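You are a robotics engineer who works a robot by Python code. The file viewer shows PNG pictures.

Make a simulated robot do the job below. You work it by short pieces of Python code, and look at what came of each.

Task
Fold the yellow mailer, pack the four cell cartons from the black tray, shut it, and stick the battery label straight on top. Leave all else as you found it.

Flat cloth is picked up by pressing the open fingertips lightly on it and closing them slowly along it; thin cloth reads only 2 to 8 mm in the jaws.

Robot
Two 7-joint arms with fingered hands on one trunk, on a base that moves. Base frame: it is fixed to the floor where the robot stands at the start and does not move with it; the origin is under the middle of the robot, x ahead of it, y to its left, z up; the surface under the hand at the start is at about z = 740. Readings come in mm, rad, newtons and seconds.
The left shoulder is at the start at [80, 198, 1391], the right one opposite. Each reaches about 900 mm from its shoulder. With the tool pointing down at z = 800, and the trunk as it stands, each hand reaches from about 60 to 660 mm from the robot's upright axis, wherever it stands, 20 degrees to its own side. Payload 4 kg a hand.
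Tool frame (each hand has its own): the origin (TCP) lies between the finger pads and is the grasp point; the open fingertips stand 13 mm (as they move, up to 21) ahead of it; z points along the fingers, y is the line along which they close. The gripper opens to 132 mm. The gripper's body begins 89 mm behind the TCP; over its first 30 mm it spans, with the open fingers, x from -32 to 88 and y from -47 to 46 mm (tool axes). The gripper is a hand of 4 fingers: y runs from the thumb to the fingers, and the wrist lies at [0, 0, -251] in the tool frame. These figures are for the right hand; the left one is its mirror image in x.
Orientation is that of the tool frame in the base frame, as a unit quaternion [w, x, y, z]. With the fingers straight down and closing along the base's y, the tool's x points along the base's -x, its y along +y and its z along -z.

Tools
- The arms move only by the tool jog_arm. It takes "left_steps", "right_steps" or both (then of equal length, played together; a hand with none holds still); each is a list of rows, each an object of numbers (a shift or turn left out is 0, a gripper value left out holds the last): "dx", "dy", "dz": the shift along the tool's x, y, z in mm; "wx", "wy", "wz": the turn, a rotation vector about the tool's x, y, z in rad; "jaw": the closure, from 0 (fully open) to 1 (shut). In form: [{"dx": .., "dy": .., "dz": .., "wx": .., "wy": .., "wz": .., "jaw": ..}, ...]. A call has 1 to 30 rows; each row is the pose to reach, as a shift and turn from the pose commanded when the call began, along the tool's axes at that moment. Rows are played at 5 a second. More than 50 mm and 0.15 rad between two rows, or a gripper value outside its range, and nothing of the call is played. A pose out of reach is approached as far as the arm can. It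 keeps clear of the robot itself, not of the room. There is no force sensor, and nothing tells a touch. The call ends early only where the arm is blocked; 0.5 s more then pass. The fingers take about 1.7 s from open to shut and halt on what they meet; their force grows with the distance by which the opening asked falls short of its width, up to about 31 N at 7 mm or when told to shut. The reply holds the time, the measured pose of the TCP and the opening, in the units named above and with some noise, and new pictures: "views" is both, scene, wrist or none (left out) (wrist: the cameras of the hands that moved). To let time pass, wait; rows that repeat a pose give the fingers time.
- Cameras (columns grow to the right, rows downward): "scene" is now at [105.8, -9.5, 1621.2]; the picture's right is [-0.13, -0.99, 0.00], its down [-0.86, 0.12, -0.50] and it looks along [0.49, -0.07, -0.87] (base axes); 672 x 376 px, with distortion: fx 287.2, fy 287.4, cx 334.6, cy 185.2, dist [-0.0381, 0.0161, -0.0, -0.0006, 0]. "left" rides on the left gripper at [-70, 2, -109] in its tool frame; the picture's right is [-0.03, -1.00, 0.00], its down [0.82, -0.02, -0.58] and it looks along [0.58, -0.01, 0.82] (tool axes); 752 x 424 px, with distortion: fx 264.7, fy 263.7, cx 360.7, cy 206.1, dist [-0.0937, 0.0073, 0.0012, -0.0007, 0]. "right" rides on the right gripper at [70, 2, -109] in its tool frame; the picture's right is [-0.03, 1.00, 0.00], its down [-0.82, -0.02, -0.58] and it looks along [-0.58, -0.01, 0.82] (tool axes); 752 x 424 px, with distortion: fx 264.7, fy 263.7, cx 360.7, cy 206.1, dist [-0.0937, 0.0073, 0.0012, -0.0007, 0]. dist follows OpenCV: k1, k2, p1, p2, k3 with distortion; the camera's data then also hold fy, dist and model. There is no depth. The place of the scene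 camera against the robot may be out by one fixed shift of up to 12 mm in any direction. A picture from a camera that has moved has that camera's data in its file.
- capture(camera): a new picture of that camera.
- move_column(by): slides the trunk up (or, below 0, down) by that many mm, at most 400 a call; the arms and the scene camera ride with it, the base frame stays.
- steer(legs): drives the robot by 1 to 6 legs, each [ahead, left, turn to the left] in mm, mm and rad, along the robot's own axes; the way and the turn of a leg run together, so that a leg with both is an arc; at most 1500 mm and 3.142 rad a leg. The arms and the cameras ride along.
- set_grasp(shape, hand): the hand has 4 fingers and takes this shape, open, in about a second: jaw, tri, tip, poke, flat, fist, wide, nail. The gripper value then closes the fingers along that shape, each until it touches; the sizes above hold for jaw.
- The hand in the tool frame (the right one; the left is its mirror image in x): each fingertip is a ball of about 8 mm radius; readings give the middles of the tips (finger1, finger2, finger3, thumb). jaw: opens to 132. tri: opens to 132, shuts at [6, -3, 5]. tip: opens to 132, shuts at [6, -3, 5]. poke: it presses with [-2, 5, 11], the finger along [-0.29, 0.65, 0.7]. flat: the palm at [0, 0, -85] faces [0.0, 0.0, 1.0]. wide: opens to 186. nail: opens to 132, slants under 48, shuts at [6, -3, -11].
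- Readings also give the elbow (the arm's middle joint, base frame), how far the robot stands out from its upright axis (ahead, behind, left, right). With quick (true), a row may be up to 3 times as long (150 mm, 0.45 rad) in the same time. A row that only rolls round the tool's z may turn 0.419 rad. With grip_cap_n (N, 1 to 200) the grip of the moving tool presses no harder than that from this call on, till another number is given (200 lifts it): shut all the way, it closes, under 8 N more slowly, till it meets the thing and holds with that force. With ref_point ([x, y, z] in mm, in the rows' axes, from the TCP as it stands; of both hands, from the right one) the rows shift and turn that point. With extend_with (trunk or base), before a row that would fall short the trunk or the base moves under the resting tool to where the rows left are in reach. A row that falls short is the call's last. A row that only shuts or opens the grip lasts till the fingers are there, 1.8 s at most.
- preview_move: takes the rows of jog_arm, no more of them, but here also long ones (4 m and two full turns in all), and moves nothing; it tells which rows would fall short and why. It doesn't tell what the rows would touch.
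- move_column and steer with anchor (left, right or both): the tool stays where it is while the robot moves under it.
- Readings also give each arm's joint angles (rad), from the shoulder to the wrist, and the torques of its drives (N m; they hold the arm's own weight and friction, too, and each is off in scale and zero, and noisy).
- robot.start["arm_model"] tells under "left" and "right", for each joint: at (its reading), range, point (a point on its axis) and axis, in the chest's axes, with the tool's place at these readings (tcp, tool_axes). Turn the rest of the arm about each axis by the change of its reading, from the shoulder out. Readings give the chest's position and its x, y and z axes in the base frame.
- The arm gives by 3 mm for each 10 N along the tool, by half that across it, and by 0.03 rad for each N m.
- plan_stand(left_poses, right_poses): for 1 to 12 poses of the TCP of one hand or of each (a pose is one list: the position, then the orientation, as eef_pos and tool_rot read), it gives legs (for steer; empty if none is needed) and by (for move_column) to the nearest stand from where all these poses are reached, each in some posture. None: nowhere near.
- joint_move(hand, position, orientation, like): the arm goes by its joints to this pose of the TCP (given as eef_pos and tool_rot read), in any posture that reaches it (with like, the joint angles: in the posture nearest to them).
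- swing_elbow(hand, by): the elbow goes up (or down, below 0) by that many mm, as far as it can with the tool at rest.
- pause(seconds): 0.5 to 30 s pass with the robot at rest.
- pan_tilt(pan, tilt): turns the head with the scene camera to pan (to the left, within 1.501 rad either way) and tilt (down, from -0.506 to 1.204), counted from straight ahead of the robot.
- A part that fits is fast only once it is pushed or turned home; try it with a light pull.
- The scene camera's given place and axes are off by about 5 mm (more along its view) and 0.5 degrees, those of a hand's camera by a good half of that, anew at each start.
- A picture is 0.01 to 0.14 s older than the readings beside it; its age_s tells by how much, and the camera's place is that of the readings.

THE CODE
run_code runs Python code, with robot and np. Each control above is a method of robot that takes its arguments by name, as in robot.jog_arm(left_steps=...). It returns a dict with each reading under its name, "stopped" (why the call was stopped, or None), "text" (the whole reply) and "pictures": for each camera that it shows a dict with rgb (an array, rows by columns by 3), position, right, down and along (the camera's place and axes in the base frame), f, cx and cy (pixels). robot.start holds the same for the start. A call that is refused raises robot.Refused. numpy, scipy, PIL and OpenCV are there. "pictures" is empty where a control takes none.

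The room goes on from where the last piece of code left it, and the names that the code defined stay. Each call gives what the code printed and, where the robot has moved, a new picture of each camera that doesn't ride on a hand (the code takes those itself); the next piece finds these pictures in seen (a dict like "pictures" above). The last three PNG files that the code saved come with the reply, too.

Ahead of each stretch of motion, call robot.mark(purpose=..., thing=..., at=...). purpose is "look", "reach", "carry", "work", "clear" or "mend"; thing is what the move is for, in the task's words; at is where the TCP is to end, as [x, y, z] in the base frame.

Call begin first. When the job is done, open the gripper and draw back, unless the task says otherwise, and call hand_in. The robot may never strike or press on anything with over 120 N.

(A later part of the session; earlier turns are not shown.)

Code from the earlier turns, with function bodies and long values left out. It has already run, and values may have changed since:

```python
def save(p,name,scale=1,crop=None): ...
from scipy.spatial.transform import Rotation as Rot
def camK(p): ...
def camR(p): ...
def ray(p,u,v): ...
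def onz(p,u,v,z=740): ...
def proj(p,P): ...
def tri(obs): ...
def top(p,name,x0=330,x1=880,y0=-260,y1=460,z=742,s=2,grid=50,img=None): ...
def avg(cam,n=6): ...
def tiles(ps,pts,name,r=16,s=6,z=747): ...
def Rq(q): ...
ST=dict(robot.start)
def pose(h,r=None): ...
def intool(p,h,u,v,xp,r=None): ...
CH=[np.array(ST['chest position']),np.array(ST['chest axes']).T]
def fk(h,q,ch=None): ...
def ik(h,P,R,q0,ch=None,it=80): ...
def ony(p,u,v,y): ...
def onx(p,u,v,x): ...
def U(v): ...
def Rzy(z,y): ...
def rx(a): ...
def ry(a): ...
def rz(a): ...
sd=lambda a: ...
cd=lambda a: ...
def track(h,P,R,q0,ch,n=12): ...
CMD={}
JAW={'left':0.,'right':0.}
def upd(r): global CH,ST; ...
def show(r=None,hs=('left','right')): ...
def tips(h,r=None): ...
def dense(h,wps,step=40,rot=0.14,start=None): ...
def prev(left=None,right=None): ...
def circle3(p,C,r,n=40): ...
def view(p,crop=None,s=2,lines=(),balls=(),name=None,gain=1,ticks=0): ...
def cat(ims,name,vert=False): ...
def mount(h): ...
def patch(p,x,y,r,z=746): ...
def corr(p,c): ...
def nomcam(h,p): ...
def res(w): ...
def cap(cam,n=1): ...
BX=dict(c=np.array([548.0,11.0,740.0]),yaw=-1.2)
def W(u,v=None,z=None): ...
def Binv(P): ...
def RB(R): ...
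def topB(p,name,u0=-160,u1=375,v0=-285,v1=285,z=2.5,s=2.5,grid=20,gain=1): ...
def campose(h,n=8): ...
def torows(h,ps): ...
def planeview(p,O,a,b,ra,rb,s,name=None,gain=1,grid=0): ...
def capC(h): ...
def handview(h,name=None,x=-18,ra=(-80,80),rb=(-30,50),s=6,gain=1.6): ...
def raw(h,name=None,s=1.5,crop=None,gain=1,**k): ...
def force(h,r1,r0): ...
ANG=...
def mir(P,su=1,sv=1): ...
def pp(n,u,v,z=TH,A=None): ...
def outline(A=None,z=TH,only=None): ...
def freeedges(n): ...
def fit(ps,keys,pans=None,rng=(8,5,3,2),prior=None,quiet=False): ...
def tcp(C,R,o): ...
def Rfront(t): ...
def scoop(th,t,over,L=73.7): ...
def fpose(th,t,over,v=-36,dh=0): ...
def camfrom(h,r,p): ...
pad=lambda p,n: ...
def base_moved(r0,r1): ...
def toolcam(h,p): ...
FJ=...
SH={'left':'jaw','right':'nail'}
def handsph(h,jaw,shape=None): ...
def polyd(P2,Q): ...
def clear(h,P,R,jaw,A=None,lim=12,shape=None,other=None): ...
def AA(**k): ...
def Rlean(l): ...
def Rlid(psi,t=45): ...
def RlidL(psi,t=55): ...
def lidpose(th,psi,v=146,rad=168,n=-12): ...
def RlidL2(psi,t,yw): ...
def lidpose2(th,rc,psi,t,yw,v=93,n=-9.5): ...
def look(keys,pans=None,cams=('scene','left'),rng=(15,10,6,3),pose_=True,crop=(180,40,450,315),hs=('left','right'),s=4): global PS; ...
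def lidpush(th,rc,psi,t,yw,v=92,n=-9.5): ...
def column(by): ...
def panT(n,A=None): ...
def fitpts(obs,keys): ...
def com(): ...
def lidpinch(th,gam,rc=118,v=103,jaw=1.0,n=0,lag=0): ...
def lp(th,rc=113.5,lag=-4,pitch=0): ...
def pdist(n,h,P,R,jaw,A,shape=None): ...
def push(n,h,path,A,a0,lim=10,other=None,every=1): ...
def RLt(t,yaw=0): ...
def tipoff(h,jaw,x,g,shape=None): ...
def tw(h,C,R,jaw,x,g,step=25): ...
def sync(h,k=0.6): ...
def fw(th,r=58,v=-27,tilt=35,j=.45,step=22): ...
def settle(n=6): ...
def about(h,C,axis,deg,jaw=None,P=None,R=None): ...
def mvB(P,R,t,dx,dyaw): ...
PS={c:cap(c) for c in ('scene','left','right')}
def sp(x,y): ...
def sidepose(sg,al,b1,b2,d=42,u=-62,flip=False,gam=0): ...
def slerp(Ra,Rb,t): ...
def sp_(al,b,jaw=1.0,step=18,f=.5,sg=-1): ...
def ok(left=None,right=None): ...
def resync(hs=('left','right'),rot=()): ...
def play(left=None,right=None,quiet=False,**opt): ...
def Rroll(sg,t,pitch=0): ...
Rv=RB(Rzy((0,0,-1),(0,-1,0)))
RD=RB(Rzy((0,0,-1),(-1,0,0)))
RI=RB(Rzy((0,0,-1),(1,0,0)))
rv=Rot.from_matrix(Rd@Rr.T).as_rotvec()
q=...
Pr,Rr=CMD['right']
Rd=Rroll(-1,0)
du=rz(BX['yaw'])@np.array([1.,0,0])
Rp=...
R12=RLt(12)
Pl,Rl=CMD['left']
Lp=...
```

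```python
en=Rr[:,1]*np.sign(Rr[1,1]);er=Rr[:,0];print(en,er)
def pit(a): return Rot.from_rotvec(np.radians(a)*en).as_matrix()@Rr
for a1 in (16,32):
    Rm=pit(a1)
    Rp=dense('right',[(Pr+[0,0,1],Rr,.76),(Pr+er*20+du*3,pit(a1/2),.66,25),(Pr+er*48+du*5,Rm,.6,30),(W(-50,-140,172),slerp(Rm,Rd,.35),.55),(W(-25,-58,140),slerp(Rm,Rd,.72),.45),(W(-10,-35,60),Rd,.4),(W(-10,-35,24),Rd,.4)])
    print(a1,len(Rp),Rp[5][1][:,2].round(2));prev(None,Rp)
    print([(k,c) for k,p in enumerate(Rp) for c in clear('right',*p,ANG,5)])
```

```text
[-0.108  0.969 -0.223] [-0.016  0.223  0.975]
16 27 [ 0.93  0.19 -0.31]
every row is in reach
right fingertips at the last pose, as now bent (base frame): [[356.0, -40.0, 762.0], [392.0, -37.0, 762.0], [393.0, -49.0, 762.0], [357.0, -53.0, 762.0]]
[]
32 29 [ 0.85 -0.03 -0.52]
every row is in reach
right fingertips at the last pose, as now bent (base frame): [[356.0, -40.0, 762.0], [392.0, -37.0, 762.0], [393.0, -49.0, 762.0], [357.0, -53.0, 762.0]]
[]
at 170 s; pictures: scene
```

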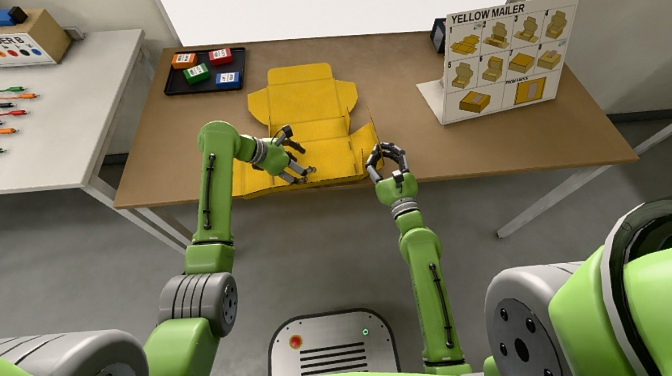

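```python
Rm=pit(20)
Rp=dense('right',[(Pr+[0,0,1],Rr,.76),(Pr+er*20+du*3,pit(8),.66,25),(Pr+er*48+du*5,Rm,.6,30),(W(-50,-140,172),slerp(Rm,Rd,.35),.55),(W(-25,-58,140),slerp(Rm,Rd,.72),.45),(W(-10,-35,60),Rd,.4),(W(-10,-35,25),Rd,.4)])
Lp=[(Pl,Rl,.6)]*7+Lp[4:]
ok(Lp,Rp)
robot.mark(purpose='reach',thing='left front ear of the yellow mailer',at=list(map(float,Lp[-1][0])))
r=play(Lp,Rp);settle()
look(['sideR','inR'],['sideR','spR','inR'],cams=('scene',),pose_=['lid','tuck','dustL','dustR','sideL','inL'],crop=(200,40,420,240),s=5)
```

```text
every row is in reach
left fingertips at the last pose, as now bent (base frame): [[242.0, 151.0, 772.0], [240.0, 186.0, 764.0], [171.0, 183.0, 764.0], [174.0, 147.0, 772.0]]
right fingertips at the last pose, as now bent (base frame): [[356.0, -40.0, 763.0], [392.0, -37.0, 763.0], [393.0, -49.0, 763.0], [357.0, -53.0, 763.0]]
STOPPED stopped in row 9 (right hand): the arm was blocked (arm near the robot's body); the commanded pose is now the measured one : [-182.8, -189.0, 906.5]
left joints allow a turn about the tool's z of: [4.189, -2.094]
right joints allow a turn about the tool's z of: [0.349, -4.014]
trunk travel left (down, up): [-590.0, 250.0]
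robot x, y, heading: [-181.8, -2.8, 0.01]
stands out: [609.0, 275.0, 275.0, 275.0]
chest position: [-183.8, -1.0, 1181.4]
chest axes: [[1.0, 0.0035, -0.0012], [-0.0035, 1.0, 0.0001], [0.0012, -0.0001, 1.0]]
head pan, tilt: [-0.133, 1.049]
stopped in row 9 (right hand): the arm was blocked (arm near the robot's body); the commanded pose is now the measured one
t 174.9 stopped: stopped in row 9 (right hand): the arm was blocked (arm near the robot's body); the commanded pose is now the measured one chest [-183.8, -1.0, 1181.4]
left [364.4  24.9 778.2]  err [ 157.7 -143.9    5.1] [-27.5  -5.6  17.2] w 52.7 jaw 
   tips [[-18.4, 34.9, 5.4], [17.9, 34.0, 5.0], [17.9, -34.9, 5.1], [-18.8, -33.2, 5.7]] 
   q [-0.051, -0.26, 1.115, 0.951, 1.21, -1.822, 1.023] tq [-0.4, 10.33, 12.89, 7.06, 0.82, 0.66, -0.1] elb [5.3, 192.3, 932.7]
right [ 335.6 -161.1  895.6]  err [ -39.4 -116.7  130.6] [  84.7   -7.  -119.7] w 55.4 jaw 
   tips [[17.5, 35.1, 5.5], [-18.3, 34.8, 4.0], [-17.3, -35.8, 5.6], [18.3, -35.9, 4.8]] 
   q [0.115, -0.852, 0.916, 1.918, 0.735, -1.037, 0.922] tq [1.18, 0.73, 7.04, 9.42, 0.45, 0.67, 0.02] elb [-182.8, -189.0, 906.5]
left resync [ 156.8 -143.4    5.7]
right resync [ -39.5 -117.   131.3]
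Traceback (most recent call last):
  File "code134", line 6, in <module>
    r=play(Lp,Rp);settle()
  File "code130", line 13, in play
    raise RuntimeError('stopped')
RuntimeError: stopped
at 175 s; pictures: scene
```

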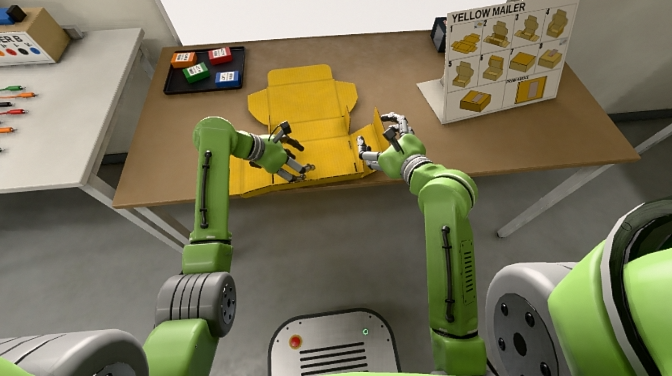

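```python
JAW['left']=.6;JAW['right']=.58
def wr(P,R): return P-251*R[:,2]
Pr,Rr=CMD['right'];print(wr(Pr,Rr))
Rv_=slerp(Rr,RB(Rzy((0.1,0,-1),(.9,-.45,0))),1.)
Rp=dense('right',[(W(-35,-120,170),slerp(Rr,Rv_,.5),.55),(W(-18,-70,150),Rv_,.5),(W(-10,-35,70),Rd,.4),(W(-10,-35,25),Rd,.4)])
Pl,Rl=CMD['left']
Lp=dense('left',[(Pl+[4,6,22],Rl,.6,30),(W(-30,70,108),slerp(Rl,R12,.4),.58,35),(W(-120,150,108),slerp(Rl,R12,.8),.56,40),(W(-164,178,85),R12,.55,40),tw('left',(-132,166,32),R12,.55,-18,1,30)])
for k in range(max(len(Lp),len(Rp))):
    l=Lp[min(k,len(Lp)-1)];r_=Rp[min(k,len(Rp)-1)]
    print(k,wr(*l[:2]).round(0),clear('left',*l,ANG,8,other=r_),'|',wr(*r_[:2]).round(0),clear('right',*r_,ANG,8))
ok(Lp,Rp)
```

```text
[ 112.009 -222.513  992.832]
0 [312. 183. 993.] [] | [ 128. -218. 1020.] []
1 [ 316.  181. 1031.] [] | [ 146. -211. 1045.] []
2 [ 320.  177. 1068.] [] | [ 167. -202. 1070.] []
3 [ 302.  186. 1074.] [] | [ 189. -192. 1092.] []
4 [ 284.  195. 1079.] [] | [ 213. -180. 1112.] []
5 [ 266.  203. 1083.] [] | [ 237. -163. 1123.] []
6 [ 247.  211. 1087.] [] | [ 263. -144. 1131.] []
7 [ 229.  213. 1079.] [] | [ 290. -124. 1137.] []
8 [ 211.  214. 1071.] [] | [ 316. -103. 1140.] []
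9 [ 208.  218. 1045.] [] | [ 343.  -81. 1140.] []
10 [ 205.  221. 1019.] [] | [ 345.  -80. 1135.] []
11 [ 205.  221. 1019.] [] | [ 347.  -79. 1129.] []
12 [ 205.  221. 1019.] [] | [ 349.  -78. 1124.] []
13 [ 205.  221. 1019.] [] | [ 351.  -76. 1119.] []
14 [ 205.  221. 1019.] [] | [ 354.  -75. 1114.] []
15 [ 205.  221. 1019.] [] | [ 356.  -73. 1108.] []
16 [ 205.  221. 1019.] [] | [ 358.  -71. 1103.] []
17 [ 205.  221. 1019.] [] | [ 361.  -68. 1098.] []
18 [ 205.  221. 1019.] [] | [ 363.  -66. 1093.] []
19 [ 205.  221. 1019.] [] | [ 365.  -63. 1087.] []
20 [ 205.  221. 1019.] [] | [ 368.  -59. 1082.] []
21 [ 205.  221. 1019.] [] | [ 370.  -56. 1077.] []
22 [ 205.  221. 1019.] [] | [ 372.  -52. 1072.] []
23 [ 205.  221. 1019.] [] | [ 374.  -48. 1066.] []
24 [ 205.  221. 1019.] [] | [ 375.  -44. 1061.] []
25 [ 205.  221. 1019.] [] | [ 375.  -44. 1038.] []
26 [ 205.  221. 1019.] [] | [ 375.  -44. 1016.] []
every row is in reach
left fingertips at the last pose, as now bent (base frame): [[242.0, 151.0, 772.0], [241.0, 187.0, 764.0], [172.0, 184.0, 765.0], [174.0, 148.0, 772.0]]
right fingertips at the last pose, as now bent (base frame): [[356.0, -10.0, 760.0], [392.0, -9.0, 760.0], [394.0, -79.0, 760.0], [358.0, -81.0, 760.0]]
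at 175 s; pictures: scene
```

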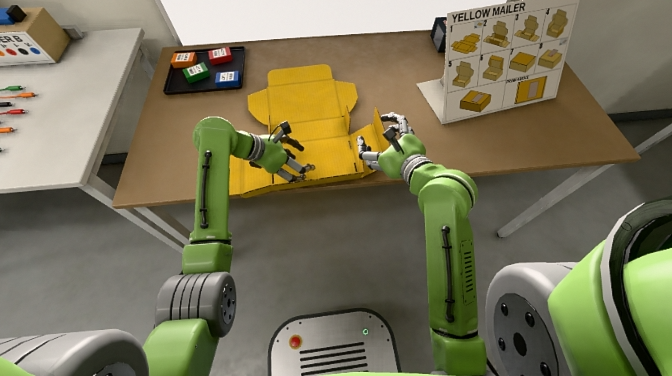

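```python
robot.mark(purpose='reach',thing='left front ear of the yellow mailer',at=list(map(float,Lp[-1][0])))
Lp=[(Pl,Rl,.6)]*0+Lp
r=play(Lp,Rp);settle()
look(['sideR','inR'],['sideR','spR','inR'],cams=('scene',),pose_=['lid','tuck','dustL','dustR','sideL','inL'],crop=(200,40,420,240),s=5)
```

```text
t 180.9 stopped: None chest [-181.2, -0.5, 1182.0]
left [208.9 169.1 772. ]  err [ 2.2  0.3 -1.1] [-0.3  0.1 -0.2] w 59.2 jaw 
   tips [[-18.1, 37.0, 4.3], [18.1, 37.0, 5.4], [18.2, -36.5, 5.0], [-18.5, -36.7, 4.8]] 
   q [0.077, -0.742, 1.354, 1.332, 1.236, -2.531, 1.051] tq [-0.59, 4.76, 11.78, 6.83, 0.42, 0.27, -0.08] elb [-93.1, 197.4, 941.6]
right [374.8 -44.9 765.8]  err [-0.2 -0.5  0.8] [0. 0. 0.] w 77.3 jaw 
   tips [[18.4, 46.8, 5.2], [-18.2, 46.3, 4.8], [-17.9, -46.7, 5.3], [18.0, -47.0, 5.8]] 
   q [-0.309, 0.255, 0.7, 0.949, 0.944, -2.447, -0.354] tq [1.1, 9.53, 9.42, 8.5, 0.17, 0.01, 0.07] elb [87.9, -137.8, 953.3]
{'x': np.float64(383.1), 'y': np.float64(-6.8), 'yaw': np.float64(1.4)} n 129 med 0.5
{'sideR': np.float64(39.2), 'inR': np.float64(33.8)} n 72 med 0.81
at 181 s; pictures: scene, l.png, s.png
```

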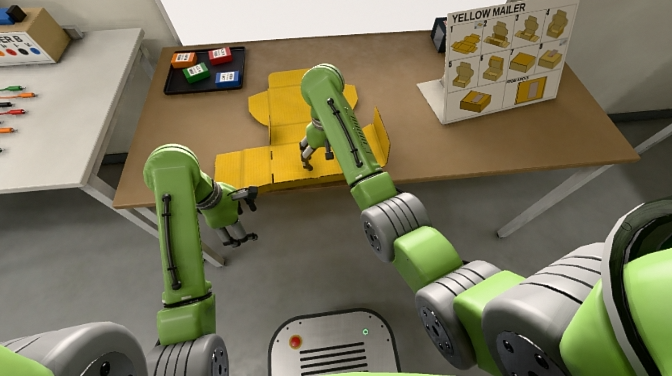

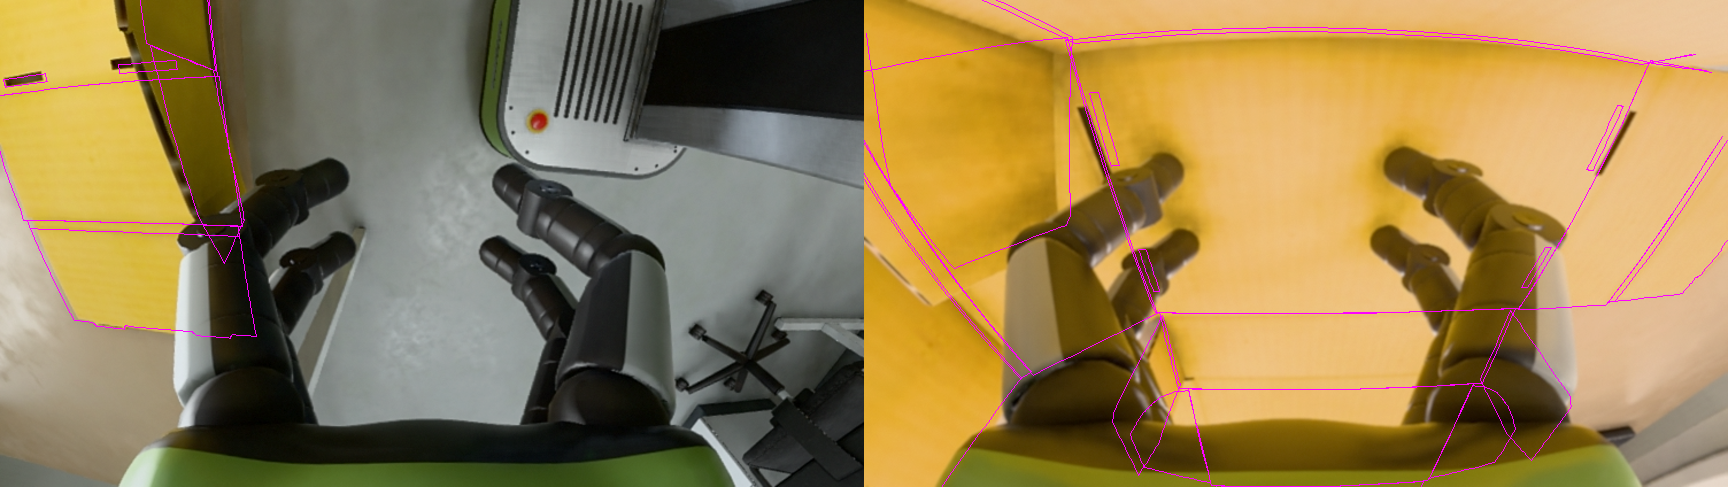

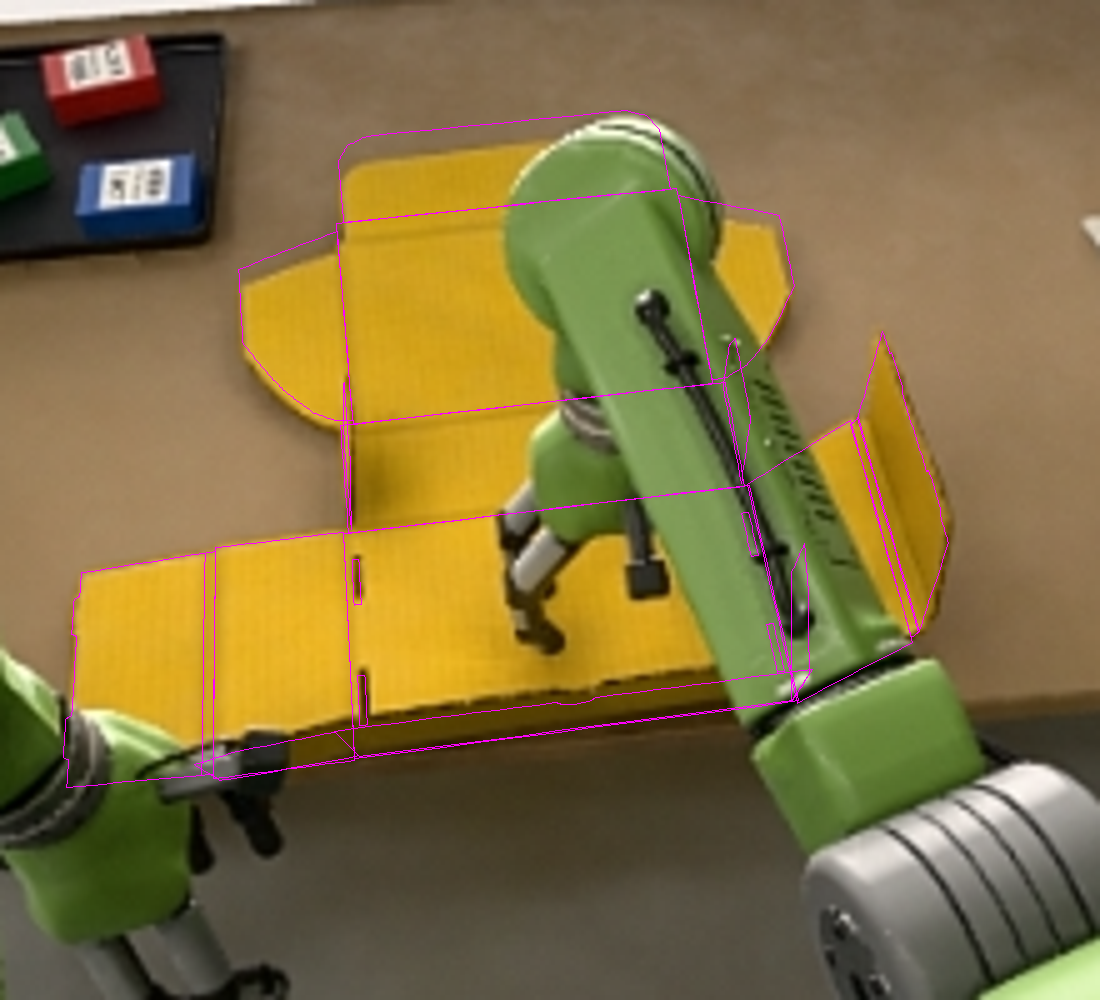

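```python
ANG.update(back=3,lid=2,front=79,earFL=0)
fit([PS['scene']],['x','y','yaw','back','lid'],['lid','tuck','dustL','dustR','sideL','inL'],rng=(10,6,4,3))
fit([PS['scene']],['sideR','inR'],['sideR','spR','inR'],rng=(6,4,3))
cat([view(PS[h],None,1.15,outline(),gain=1,ticks=50) for h in ('left','right')],'l.png');view(PS['scene'],(200,40,420,240),5,outline(),name='s.png');
```

```text
{'x': np.float64(384.8), 'y': np.float64(-7.0), 'yaw': np.float64(1.9), 'back': np.float64(3.7), 'lid': np.float64(3.3)} n 190 med 0.45
{'sideR': np.float64(36.6), 'inR': np.float64(37.9)} n 71 med 0.46
at 181 s; pictures: l.png, s.png
```

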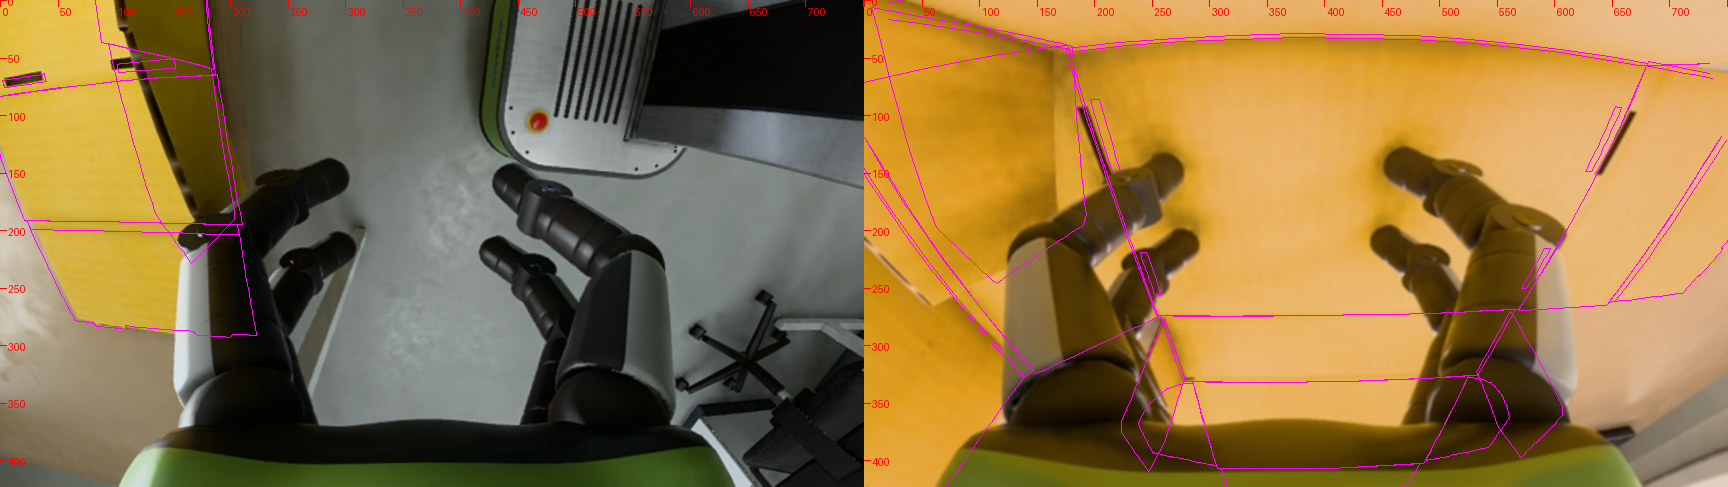

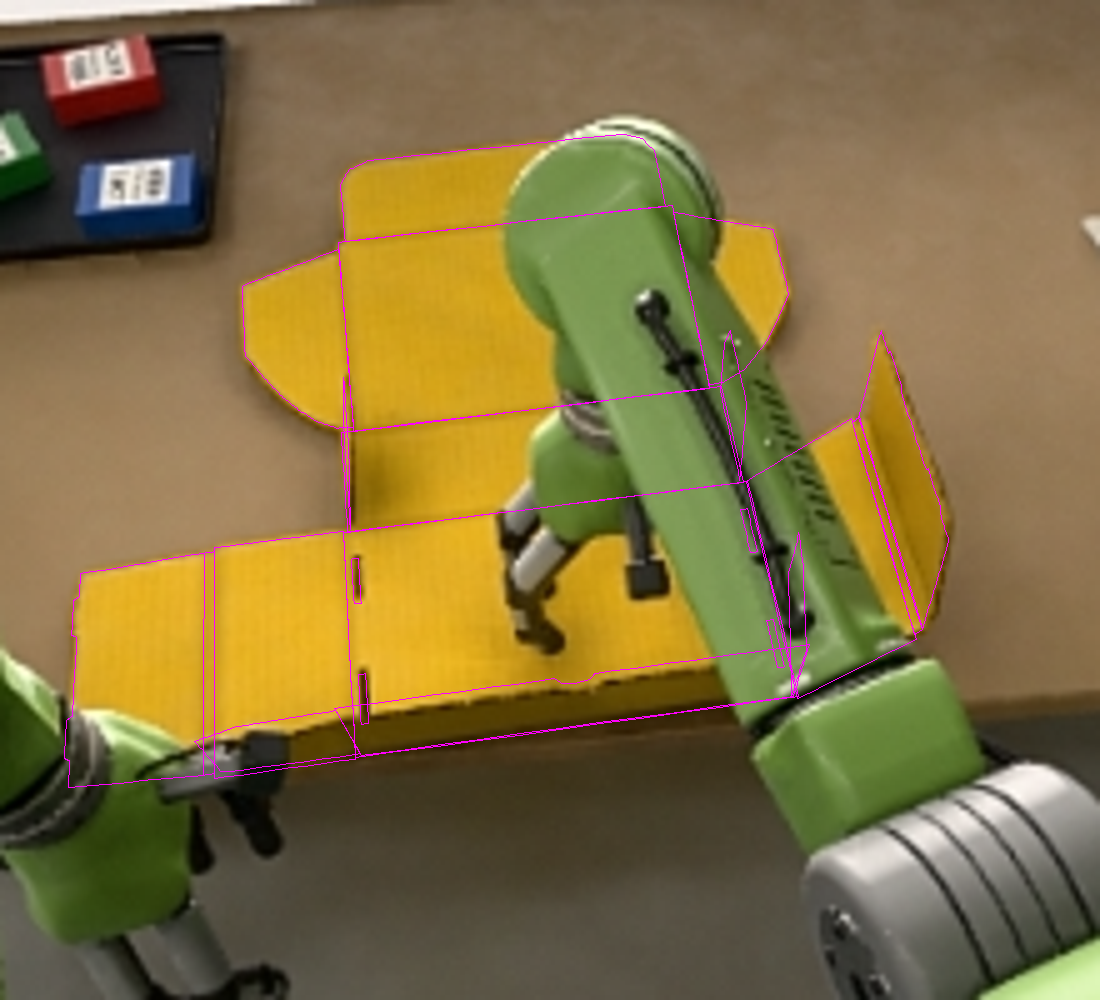

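```python
ANG['front']=75
Rd=Rroll(-1,0);R12=RLt(12);R5=RLt(5)
Rp=dense('right',[(W(-8,-35,14),Rd,.4,12),(W(-8,-35,3),Rd,.4,6)])
ptsF=[((-108,166,29),.5,12),((-84,165,26),.42,12),((-62,161,25),.36,12),((-46,150,25),.33,11),((-36,136,26),.33,10),((-32,118,28),.33,8),((-33,101,30),.36,6),((-39,87,31),.42,4),((-47,79,32),.5,2)]
Lp=[(CMD['left'][0],CMD['left'][1],.55)]*2+dense('left',[tw('left',C,RLt(t),j,-18,1) for C,j,t in ptsF])
RL0=RLt(0)
Lp+=dense('left',[(W(-83,94,38),RL0,.6),(W(-81,91,39),RL0,.7),(W(-79,88,40),RL0,.8),(W(-78,86,40),RL0,.9)],start=Lp[-1])
oth=(W(-8,-35,16),Rd,.4)
for th in (70,90): print(th);push('earFL','left',Lp,AA(front=th),-3,lim=5,other=oth)
ok(Lp,Rp)
```

```text
70
0 [-172.  182.   33.] 0.55 earFL -3 F-m 13 [-154.  172.  -18.] []
1 [-172.  182.   33.] 0.55 earFL -3 F-m 13 [-154.  172.  -18.] []
2 [-149.  185.   30.] 0.5 earFL 11 F-m 0 [-144.  173.   -9.] []
3 [-130.  184.   27.] 0.42 earFL 31 F-m 0 [-142.  178.   -8.] []
4 [-112.  180.   26.] 0.36 earFL 47 F-m 0 [-134.  184.   -9.] []
5 [-98. 169.  26.] 0.33 earFL 62 F-m 0 [-107.  176.   -9.] []
6 [-88. 155.  28.] 0.33 earFL 80 F-d 1 [-85. 166.  -9.] []
7 [-84. 137.  30.] 0.33 earFL 101 F-d 1 [-86. 167.  -9.] []
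8 [-83. 119.  33.] 0.36 earFL 119 F-d 0 [-88. 170.  -8.] []
9 [-85. 105.  35.] 0.42 earFL 135 F-d 1 [-91. 171.  -9.] []
10 [-88.  97.  36.] 0.5 earFL 146 F-d 0 [-95. 171.  -8.] ['HAND cam-cam 23']
11 [-83.  94.  38.] 0.6 earFL 149 F-d 0 [-96. 172.  -8.] ['HAND cam-cam 15']
12 [-81.  91.  39.] 0.7 earFL 154 F-d 0 [-99. 172.  -8.] ['HAND cam-cam 13']
13 [-79.  88.  40.] 0.8 earFL 159 F-d 0 [-101.  172.   -8.] ['front:T+d(out) 2', 'HAND cam-cam 11']
14 [-78.  86.  40.] 0.9 earFL 180 T+d -5 [-113.  131.    6.] ['front:T+d(out) -5', 'HAND cam-cam 9']
90
0 [-172.  182.   33.] 0.55 earFL -3 F-p 34 [-158.  176.  -40.] []
1 [-172.  182.   33.] 0.55 earFL -3 F-p 34 [-158.  176.  -40.] []
2 [-149.  185.   30.] 0.5 earFL -3 F-m 9 [-140.  175.  -18.] []
3 [-130.  184.   27.] 0.42 earFL 10 F-m 1 [-137.  172.  -10.] []
4 [-112.  180.   26.] 0.36 earFL 33 F-m 1 [-120.  167.  -10.] []
5 [-98. 169.  26.] 0.33 earFL 56 F-d 1 [-100.  161.   -9.] []
6 [-88. 155.  28.] 0.33 earFL 78 F-d 0 [-101.  161.   -8.] []
7 [-84. 137.  30.] 0.33 earFL 102 F-d 0 [-103.  161.   -8.] []
8 [-83. 119.  33.] 0.36 earFL 123 F-d 0 [-105.  163.   -8.] []
9 [-85. 105.  35.] 0.42 earFL 141 F-d 0 [-106.  165.   -8.] []
10 [-88.  97.  36.] 0.5 earFL 155 F-d 1 [-107.  165.   -9.] ['HAND cam-cam 23']
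11 [-83.  94.  38.] 0.6 earFL 158 F-d 0 [-108.  167.   -8.] ['HAND cam-cam 15']
12 [-81.  91.  39.] 0.7 earFL 164 F-d 0 [-109.  167.   -8.] ['HAND cam-cam 13']
13 [-79.  88.  40.] 0.8 earFL 170 F-d 0 [-110.  168.   -8.] ['HAND cam-cam 11']
14 [-78.  86.  40.] 0.9 earFL 177 F-d 1 [-110.  168.   -9.] ['front:F-d(in) 3', 'HAND cam-cam 9']
every row is in reach
left fingertips at the last pose, as now bent (base frame): [[342.0, 59.0, 775.0], [341.0, 95.0, 775.0], [267.0, 93.0, 775.0], [268.0, 56.0, 775.0]]
right fingertips at the last pose, as now bent (base frame): [[358.0, 4.0, 738.0], [394.0, 5.0, 738.0], [398.0, -89.0, 738.0], [362.0, -90.0, 738.0]]
at 181 s; pictures: scene
```

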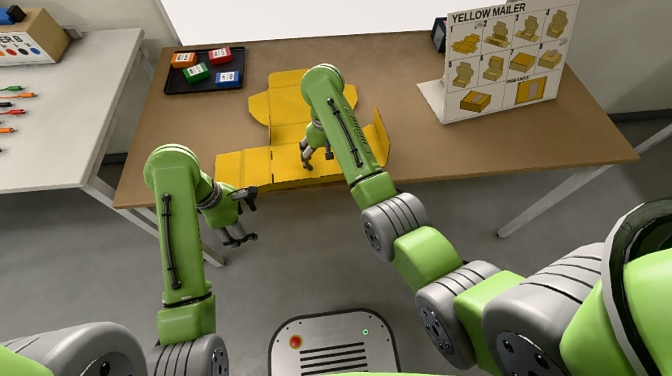

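```python
R14=RLt(14)
Rp=dense('right',[(W(-8,-42,14),Rd,.4,14),(W(-8,-42,3),Rd,.4,6)])
Lp=[(CMD['left'][0],CMD['left'][1],.55)]*2+dense('left',[tw('left',(C[0],C[1],C[2]+2),R14,j,-18,1) for C,j,t in ptsF])
Lp+=dense('left',[(W(-83,94,36),R14,.6),(W(-81,91,36),R14,.7),(W(-79,88,36),R14,.8),(W(-78,86,36),R14,.9)],start=Lp[-1]);Lp+=[Lp[-1]]*2
print(clear('left',*Lp[-1],AA(earFL=170,front=85),5,other=(W(-8,-42,16),Rd,.4)))
robot.mark(purpose='work',thing='left front ear of the yellow mailer',at=list(map(float,Lp[-1][0])))
rA=ST;r=play(Lp,Rp);settle();print(force('right',r,rA))
ANG.update(front=82,earFL=168)
look([],pose_=['lid','tuck','dustL','dustR','sideL','inL'],crop=(200,40,420,240),s=4)
```

```text
['front:T-d(out) 4', 'earFL:F-d(out) -3']
t 185.7 stopped: None chest [-185.9, -0.6, 1182.1]
left [304.7  76.6 778.4]  err [0.8 0.3 2.4] [ 0.1 -0.2 -0.1] w 15.7 jaw 
   tips [[-17.8, 17.9, 1.3], [17.7, 10.2, 3.1], [17.8, -6.6, 2.1], [-19.5, -6.8, 2.0]] 
   q [-0.15, -0.279, 1.243, 0.946, 1.126, -2.354, 1.133] tq [-1.45, 9.03, 11.9, 6.12, 0.97, 0.87, 0.08] elb [7.5, 175.8, 955.1]
right [378.8 -45.6 757.4]  err [ 0.6  3.6 14.4] [ 0.1 -0.6 -0.1] w 78.5 jaw 
   tips [[18.4, 46.8, 5.2], [-18.1, 48.1, 5.5], [-17.7, -47.8, 5.5], [18.0, -47.0, 5.8]] 
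   q [-0.3, 0.279, 0.649, 0.949, 0.899, -2.384, -0.405] tq [2.67, 2.63, 1.14, -0.52, -0.37, 0.25, 0.01] elb [88.2, -137.4, 950.7]
[-8.642  0.588 23.592]
{'x': np.float64(390.2), 'y': np.float64(-16.7), 'yaw': np.float64(3.7)} n 90 med 0.66
at 186 s; pictures: scene, l.png, s.png
```

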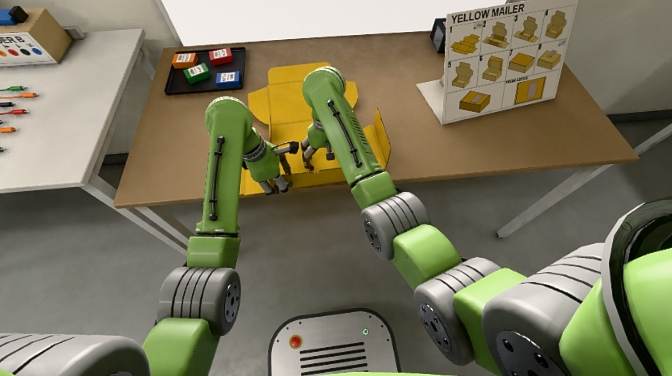

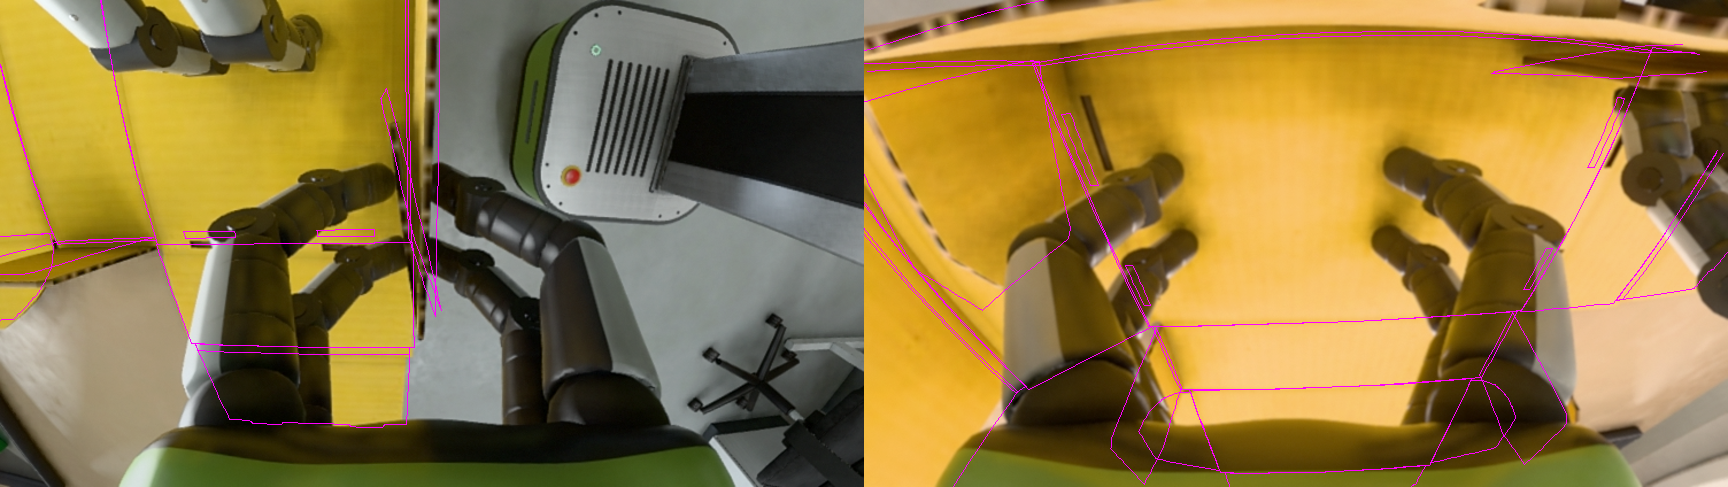

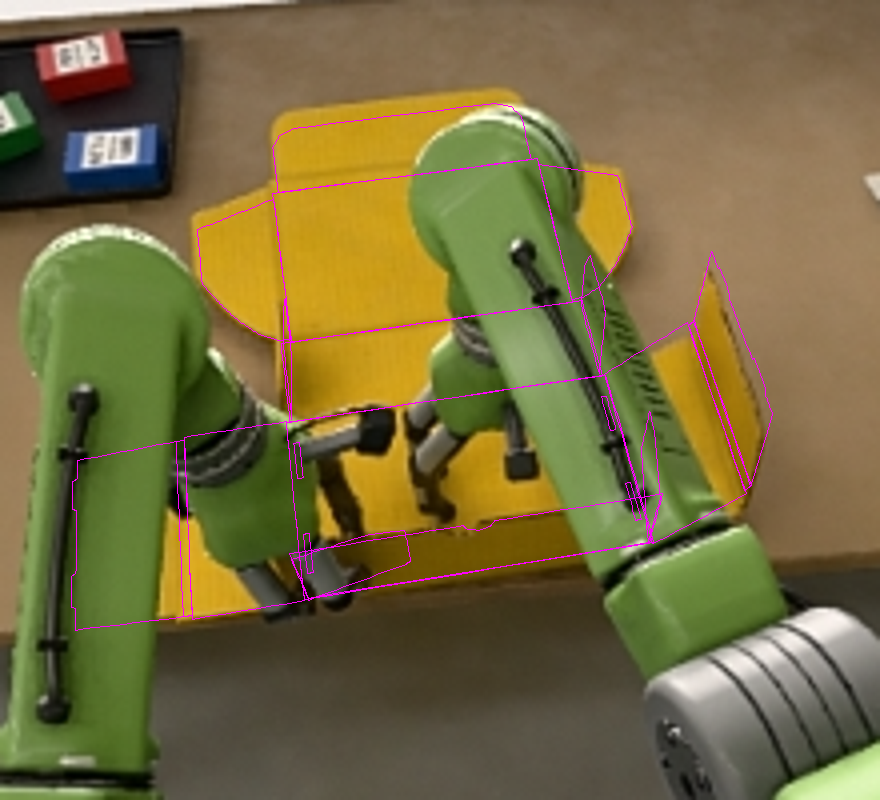

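```python
BX['c']=np.array([385.,-7,740]);BX['yaw']=1.9;ANG.update(back=10,lid=2)
fit([PS['scene']],['x','y','yaw','back','lid','sideR','inR'],['lid','tuck','dustL','dustR','sideL','inL','sideR','inR'],rng=(10,6,4,3))
cat([view(PS[h],None,1.15,outline(),gain=1,ticks=50) for h in ('left','right')],'l.png');view(PS['scene'],(200,40,420,240),4,outline(),name='s.png');
```

```text
{'x': np.float64(384.8), 'y': np.float64(-8.9), 'yaw': np.float64(2.1), 'back': np.float64(9.1), 'lid': np.float64(2.3), 'sideR': np.float64(33.0), 'inR': np.float64(44.0)} n 231 med 0.43
at 186 s; pictures: l.png, s.png
```

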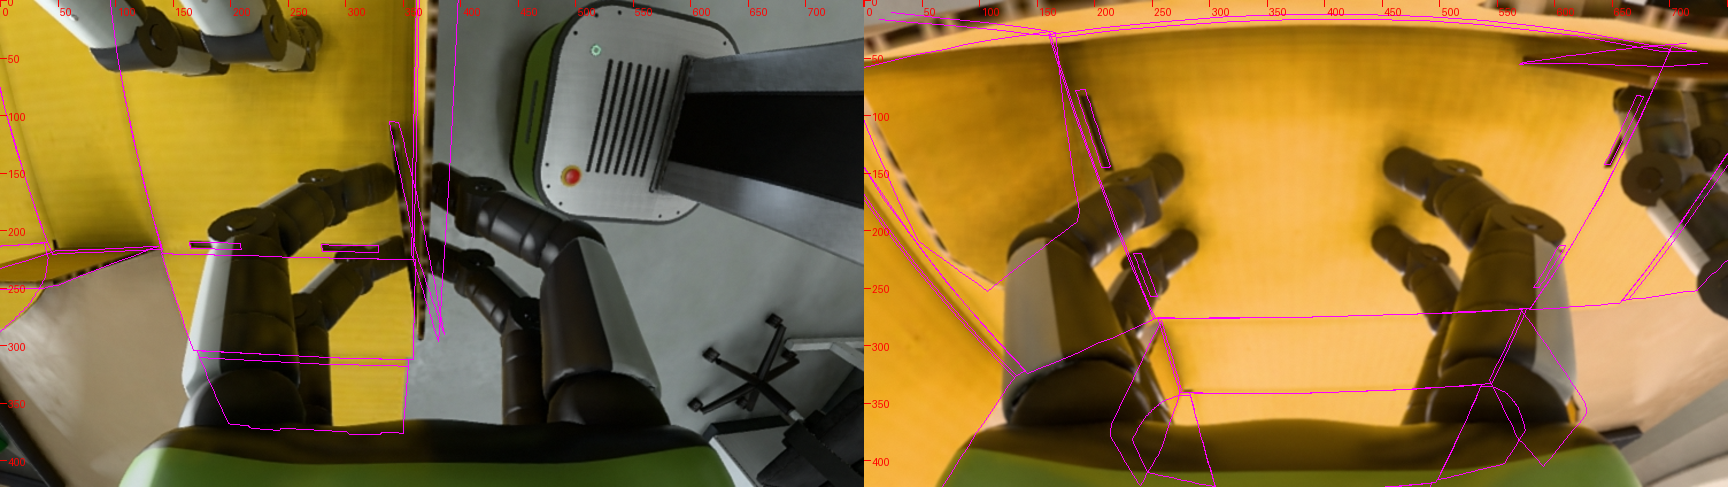

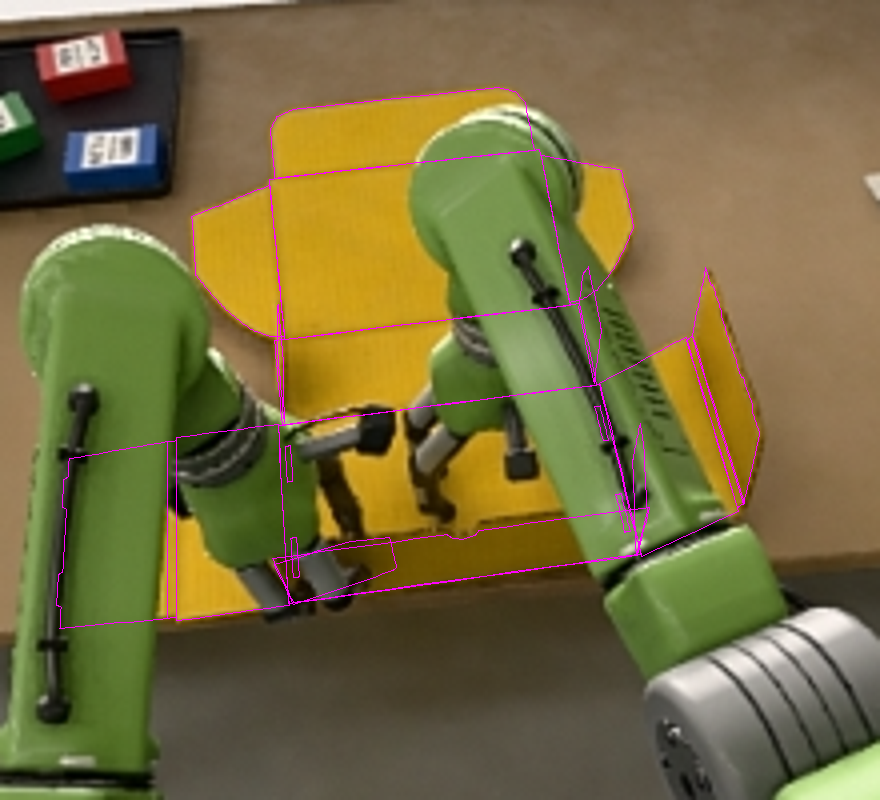

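```python
def link(h,jaw,x,g,zt):
    ws,T=FJ[SH[h]];w=ws[-1]*(1-jaw);f=[np.interp(w,ws,np.array(T)[:,i]) for i in range(6)]
    return np.array([x,g*np.interp(zt,[f[1],f[3],f[5]],[f[0],f[2],f[4]]),zt])
def RLh(t,roll=0,yaw=0): return RB(rz(yaw)@ry(roll)@Rzy((0,-sd(t),-cd(t)),(1,0,0)))
def earF(th,t,roll,jaw,off=0,sc=38,yaw=0,zt=-13,v=116,step=25):
    C=np.array([76+(76.8+off)*cd(th)-sc*sd(th),v,1.4+(76.8+off)*sd(th)+sc*cd(th)]);R=RLh(t,roll,yaw)
    return (tcp(W(C),R,link('left',jaw,18,1,zt)),R,jaw,step)
Pl,Rl=CMD['left']
La=dense('left',[(W(-72,86,42),Rl,.66),(W(-62,88,72),RLh(18),.5,32),(W(-20,100,112),RLh(34),.42,45),(W(70,108,108),RLh(52,5,6),.36,45),earF(20,56,10,.33,22,55,8,step=35),earF(10,56,10,.33,10,40,8)])
stg=[(10,56,10,.33,0,38,8),(25,62,15,.3,0,38,7),(40,70,16,.3,0,38,5),(55,79,13,.3,0,38,2),(68,87,8,.33,0,38,0),(78,90,3,.4,0,38,0)]
Lb=dense('left',[earF(*s) for s in stg],start=La[-1])
oth=(*pose('right'),.4);A0=AA(front=75,earFL=92,earBL=95,lid=5)
for k,p in enumerate(La): print(k,Binv(p[0]).round(0),round(p[2],2),clear('left',*p,A0,10,other=oth))
th=9
for k,p in enumerate(Lb):
    while pdist('earBL','left',*p,AA(back=th,earBL=95))[0]<0 and th<100: th+=1
    print(k,th,Binv(p[0]).round(0),round(p[2],2),clear('left',*p,dict(A0,back=th),10,other=oth))
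prev(La+Lb);
```

```text
0 [-75.  87.  39.] 0.78 ['front:T-d(out) 2', 'earFL:F+m(in) -8']
1 [-72.  86.  42.] 0.66 ['front:T-d(out) 6', 'earFL:F+m(in) -8']
2 [-67.  87.  57.] 0.58 ['front:T-d(out) 2', 'earFL:F+m(in) -6', 'earFL:T+m(in) 10']
3 [-62.  88.  72.] 0.5 ['front:T-d(out) -1', 'earFL:F+d(in) -1', 'earFL:T+d(in) 7']
4 [-41.  94.  92.] 0.46 ['front:T+d(in) 3', 'earFL:T+d(in) 3']
5 [-20. 100. 112.] 0.42 []
6 [ 10. 103. 111.] 0.4 []
7 [ 40. 105. 109.] 0.38 ['earBL:F+d(out) 6']
8 [ 70. 108. 108.] 0.36 ['earBL:F+d(out) 1']
9 [ 85.  98. 106.] 0.34 ['earBL:F+d(in) 3']
10 [101.  88. 104.] 0.33 []
11 [103.  88.  88.] 0.33 ['earBL:F+d(in) 10']
12 [105.  88.  73.] 0.33 ['earBL:F+d(in) 9']
0 11 [96. 88. 69.] 0.33 ['earBL:F+d(in) 0']
1 20 [88. 89. 81.] 0.32 ['earBL:F+d(in) 0']
2 27 [81. 90. 92.] 0.3 ['earBL:F+d(in) 0']
3 41 [ 62.  93. 107.] 0.3 ['earBL:F+d(in) 0']
4 49 [ 50.  96. 110.] 0.3 ['earBL:F+d(in) 0']
5 55 [ 38.  98. 114.] 0.3 ['earBL:F+d(in) 0']
6 62 [ 28. 100. 113.] 0.32 ['earBL:F+d(in) 0']
7 68 [ 18. 102. 112.] 0.33 ['earBL:F+d(in) 0']
8 78 [  4. 103. 105.] 0.4 ['earBL:F+m(out) 0', 'earFL:T+m(out) 2']
every row is in reach
left fingertips at the last pose, as now bent (base frame): [[405.0, 94.0, 862.0], [395.0, 91.0, 827.0], [379.0, 92.0, 827.0], [380.0, 92.0, 864.0]]
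at 186 s; pictures: scene
```

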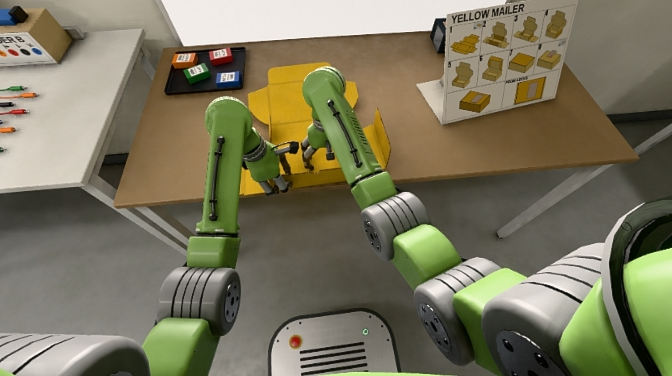

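```python
La=dense('left',[(W(-75,86,42),Rl,.66),(W(-76,88,74),RLh(16),.48,34),(W(-58,96,108),RLh(26),.42,45),(W(10,104,124),RLh(42,3,3),.38,45),(W(82,104,120),RLh(55,8,7),.34,45),earF(20,56,10,.33,22,55,8,step=35),earF(10,56,10,.33,10,40,8)])
for k,p in enumerate(La): print(k,Binv(p[0]).round(0),round(p[2],2),clear('left',*p,A0,10,other=oth))
ok(La)
robot.mark(purpose='reach',thing='back wall of the yellow mailer',at=list(map(float,La[-1][0])))
r=play(La);settle()
ANG.update(front=75,earFL=92,earBL=95)
look(['x','y','yaw','back','lid','sideR','inR'],['lid','tuck','dustL','dustR','sideL','inL','sideR','inR'],cams=('scene',),rng=(8,5,3),pose_=False,crop=(200,40,420,240),s=4)
```

```text
0 [-76.  87.  39.] 0.78 ['front:T-d(out) 3', 'earFL:F+m(in) -8']
1 [-75.  86.  42.] 0.66 ['front:T-d(out) 9', 'earFL:F+m(in) -8']
2 [-76.  87.  58.] 0.57 ['earFL:F+m(in) -5']
3 [-76.  88.  74.] 0.48 ['earFL:F+d(in) -1']
4 [-67.  92.  91.] 0.45 ['front:T+d(out) 9', 'earFL:F+d(in) 1']
5 [-58.  96. 108.] 0.42 []
6 [-35.  99. 113.] 0.41 []
7 [-13. 101. 119.] 0.39 []
8 [ 10. 104. 124.] 0.38 []
9 [ 46. 104. 122.] 0.36 []
10 [ 82. 104. 120.] 0.34 ['earBL:F+d(out) 10']
11 [101.  88. 104.] 0.33 []
12 [103.  88.  88.] 0.33 ['earBL:F+d(in) 10']
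13 [105.  88.  73.] 0.33 ['earBL:F+d(in) 9']
every row is in reach
left fingertips at the last pose, as now bent (base frame): [[509.0, 75.0, 824.0], [493.0, 91.0, 795.0], [478.0, 89.0, 798.0], [486.0, 70.0, 828.0]]
t 189.0 stopped: None chest [-183.8, 0.5, 1178.0]
left [487.9  81.9 813.2]  err [ 0.9 -1.   0.3] [-0.5 -0.1 -0. ] w 89.7 jaw 
   tips [[-17.5, 53.4, 6.4], [17.8, 51.2, 6.5], [18.0, -52.2, 4.6], [-19.0, -52.4, 4.9]] 
   q [0.161, 0.831, 0.319, 0.278, 1.609, -1.929, 0.656] tq [-0.76, 18.89, 12.93, 7.12, 1.08, 0.55, -0.02] elb [184.8, 246.1, 1027.0]
{'x': np.float64(386.5), 'y': np.float64(-9.3), 'yaw': np.float64(2.0), 'back': np.float64(9.6), 'lid': np.float64(1.3), 'sideR': np.float64(32.0), 'inR': np.float64(45.7)} n 295 med 0.43
at 189 s; pictures: scene, l.png, s.png
```

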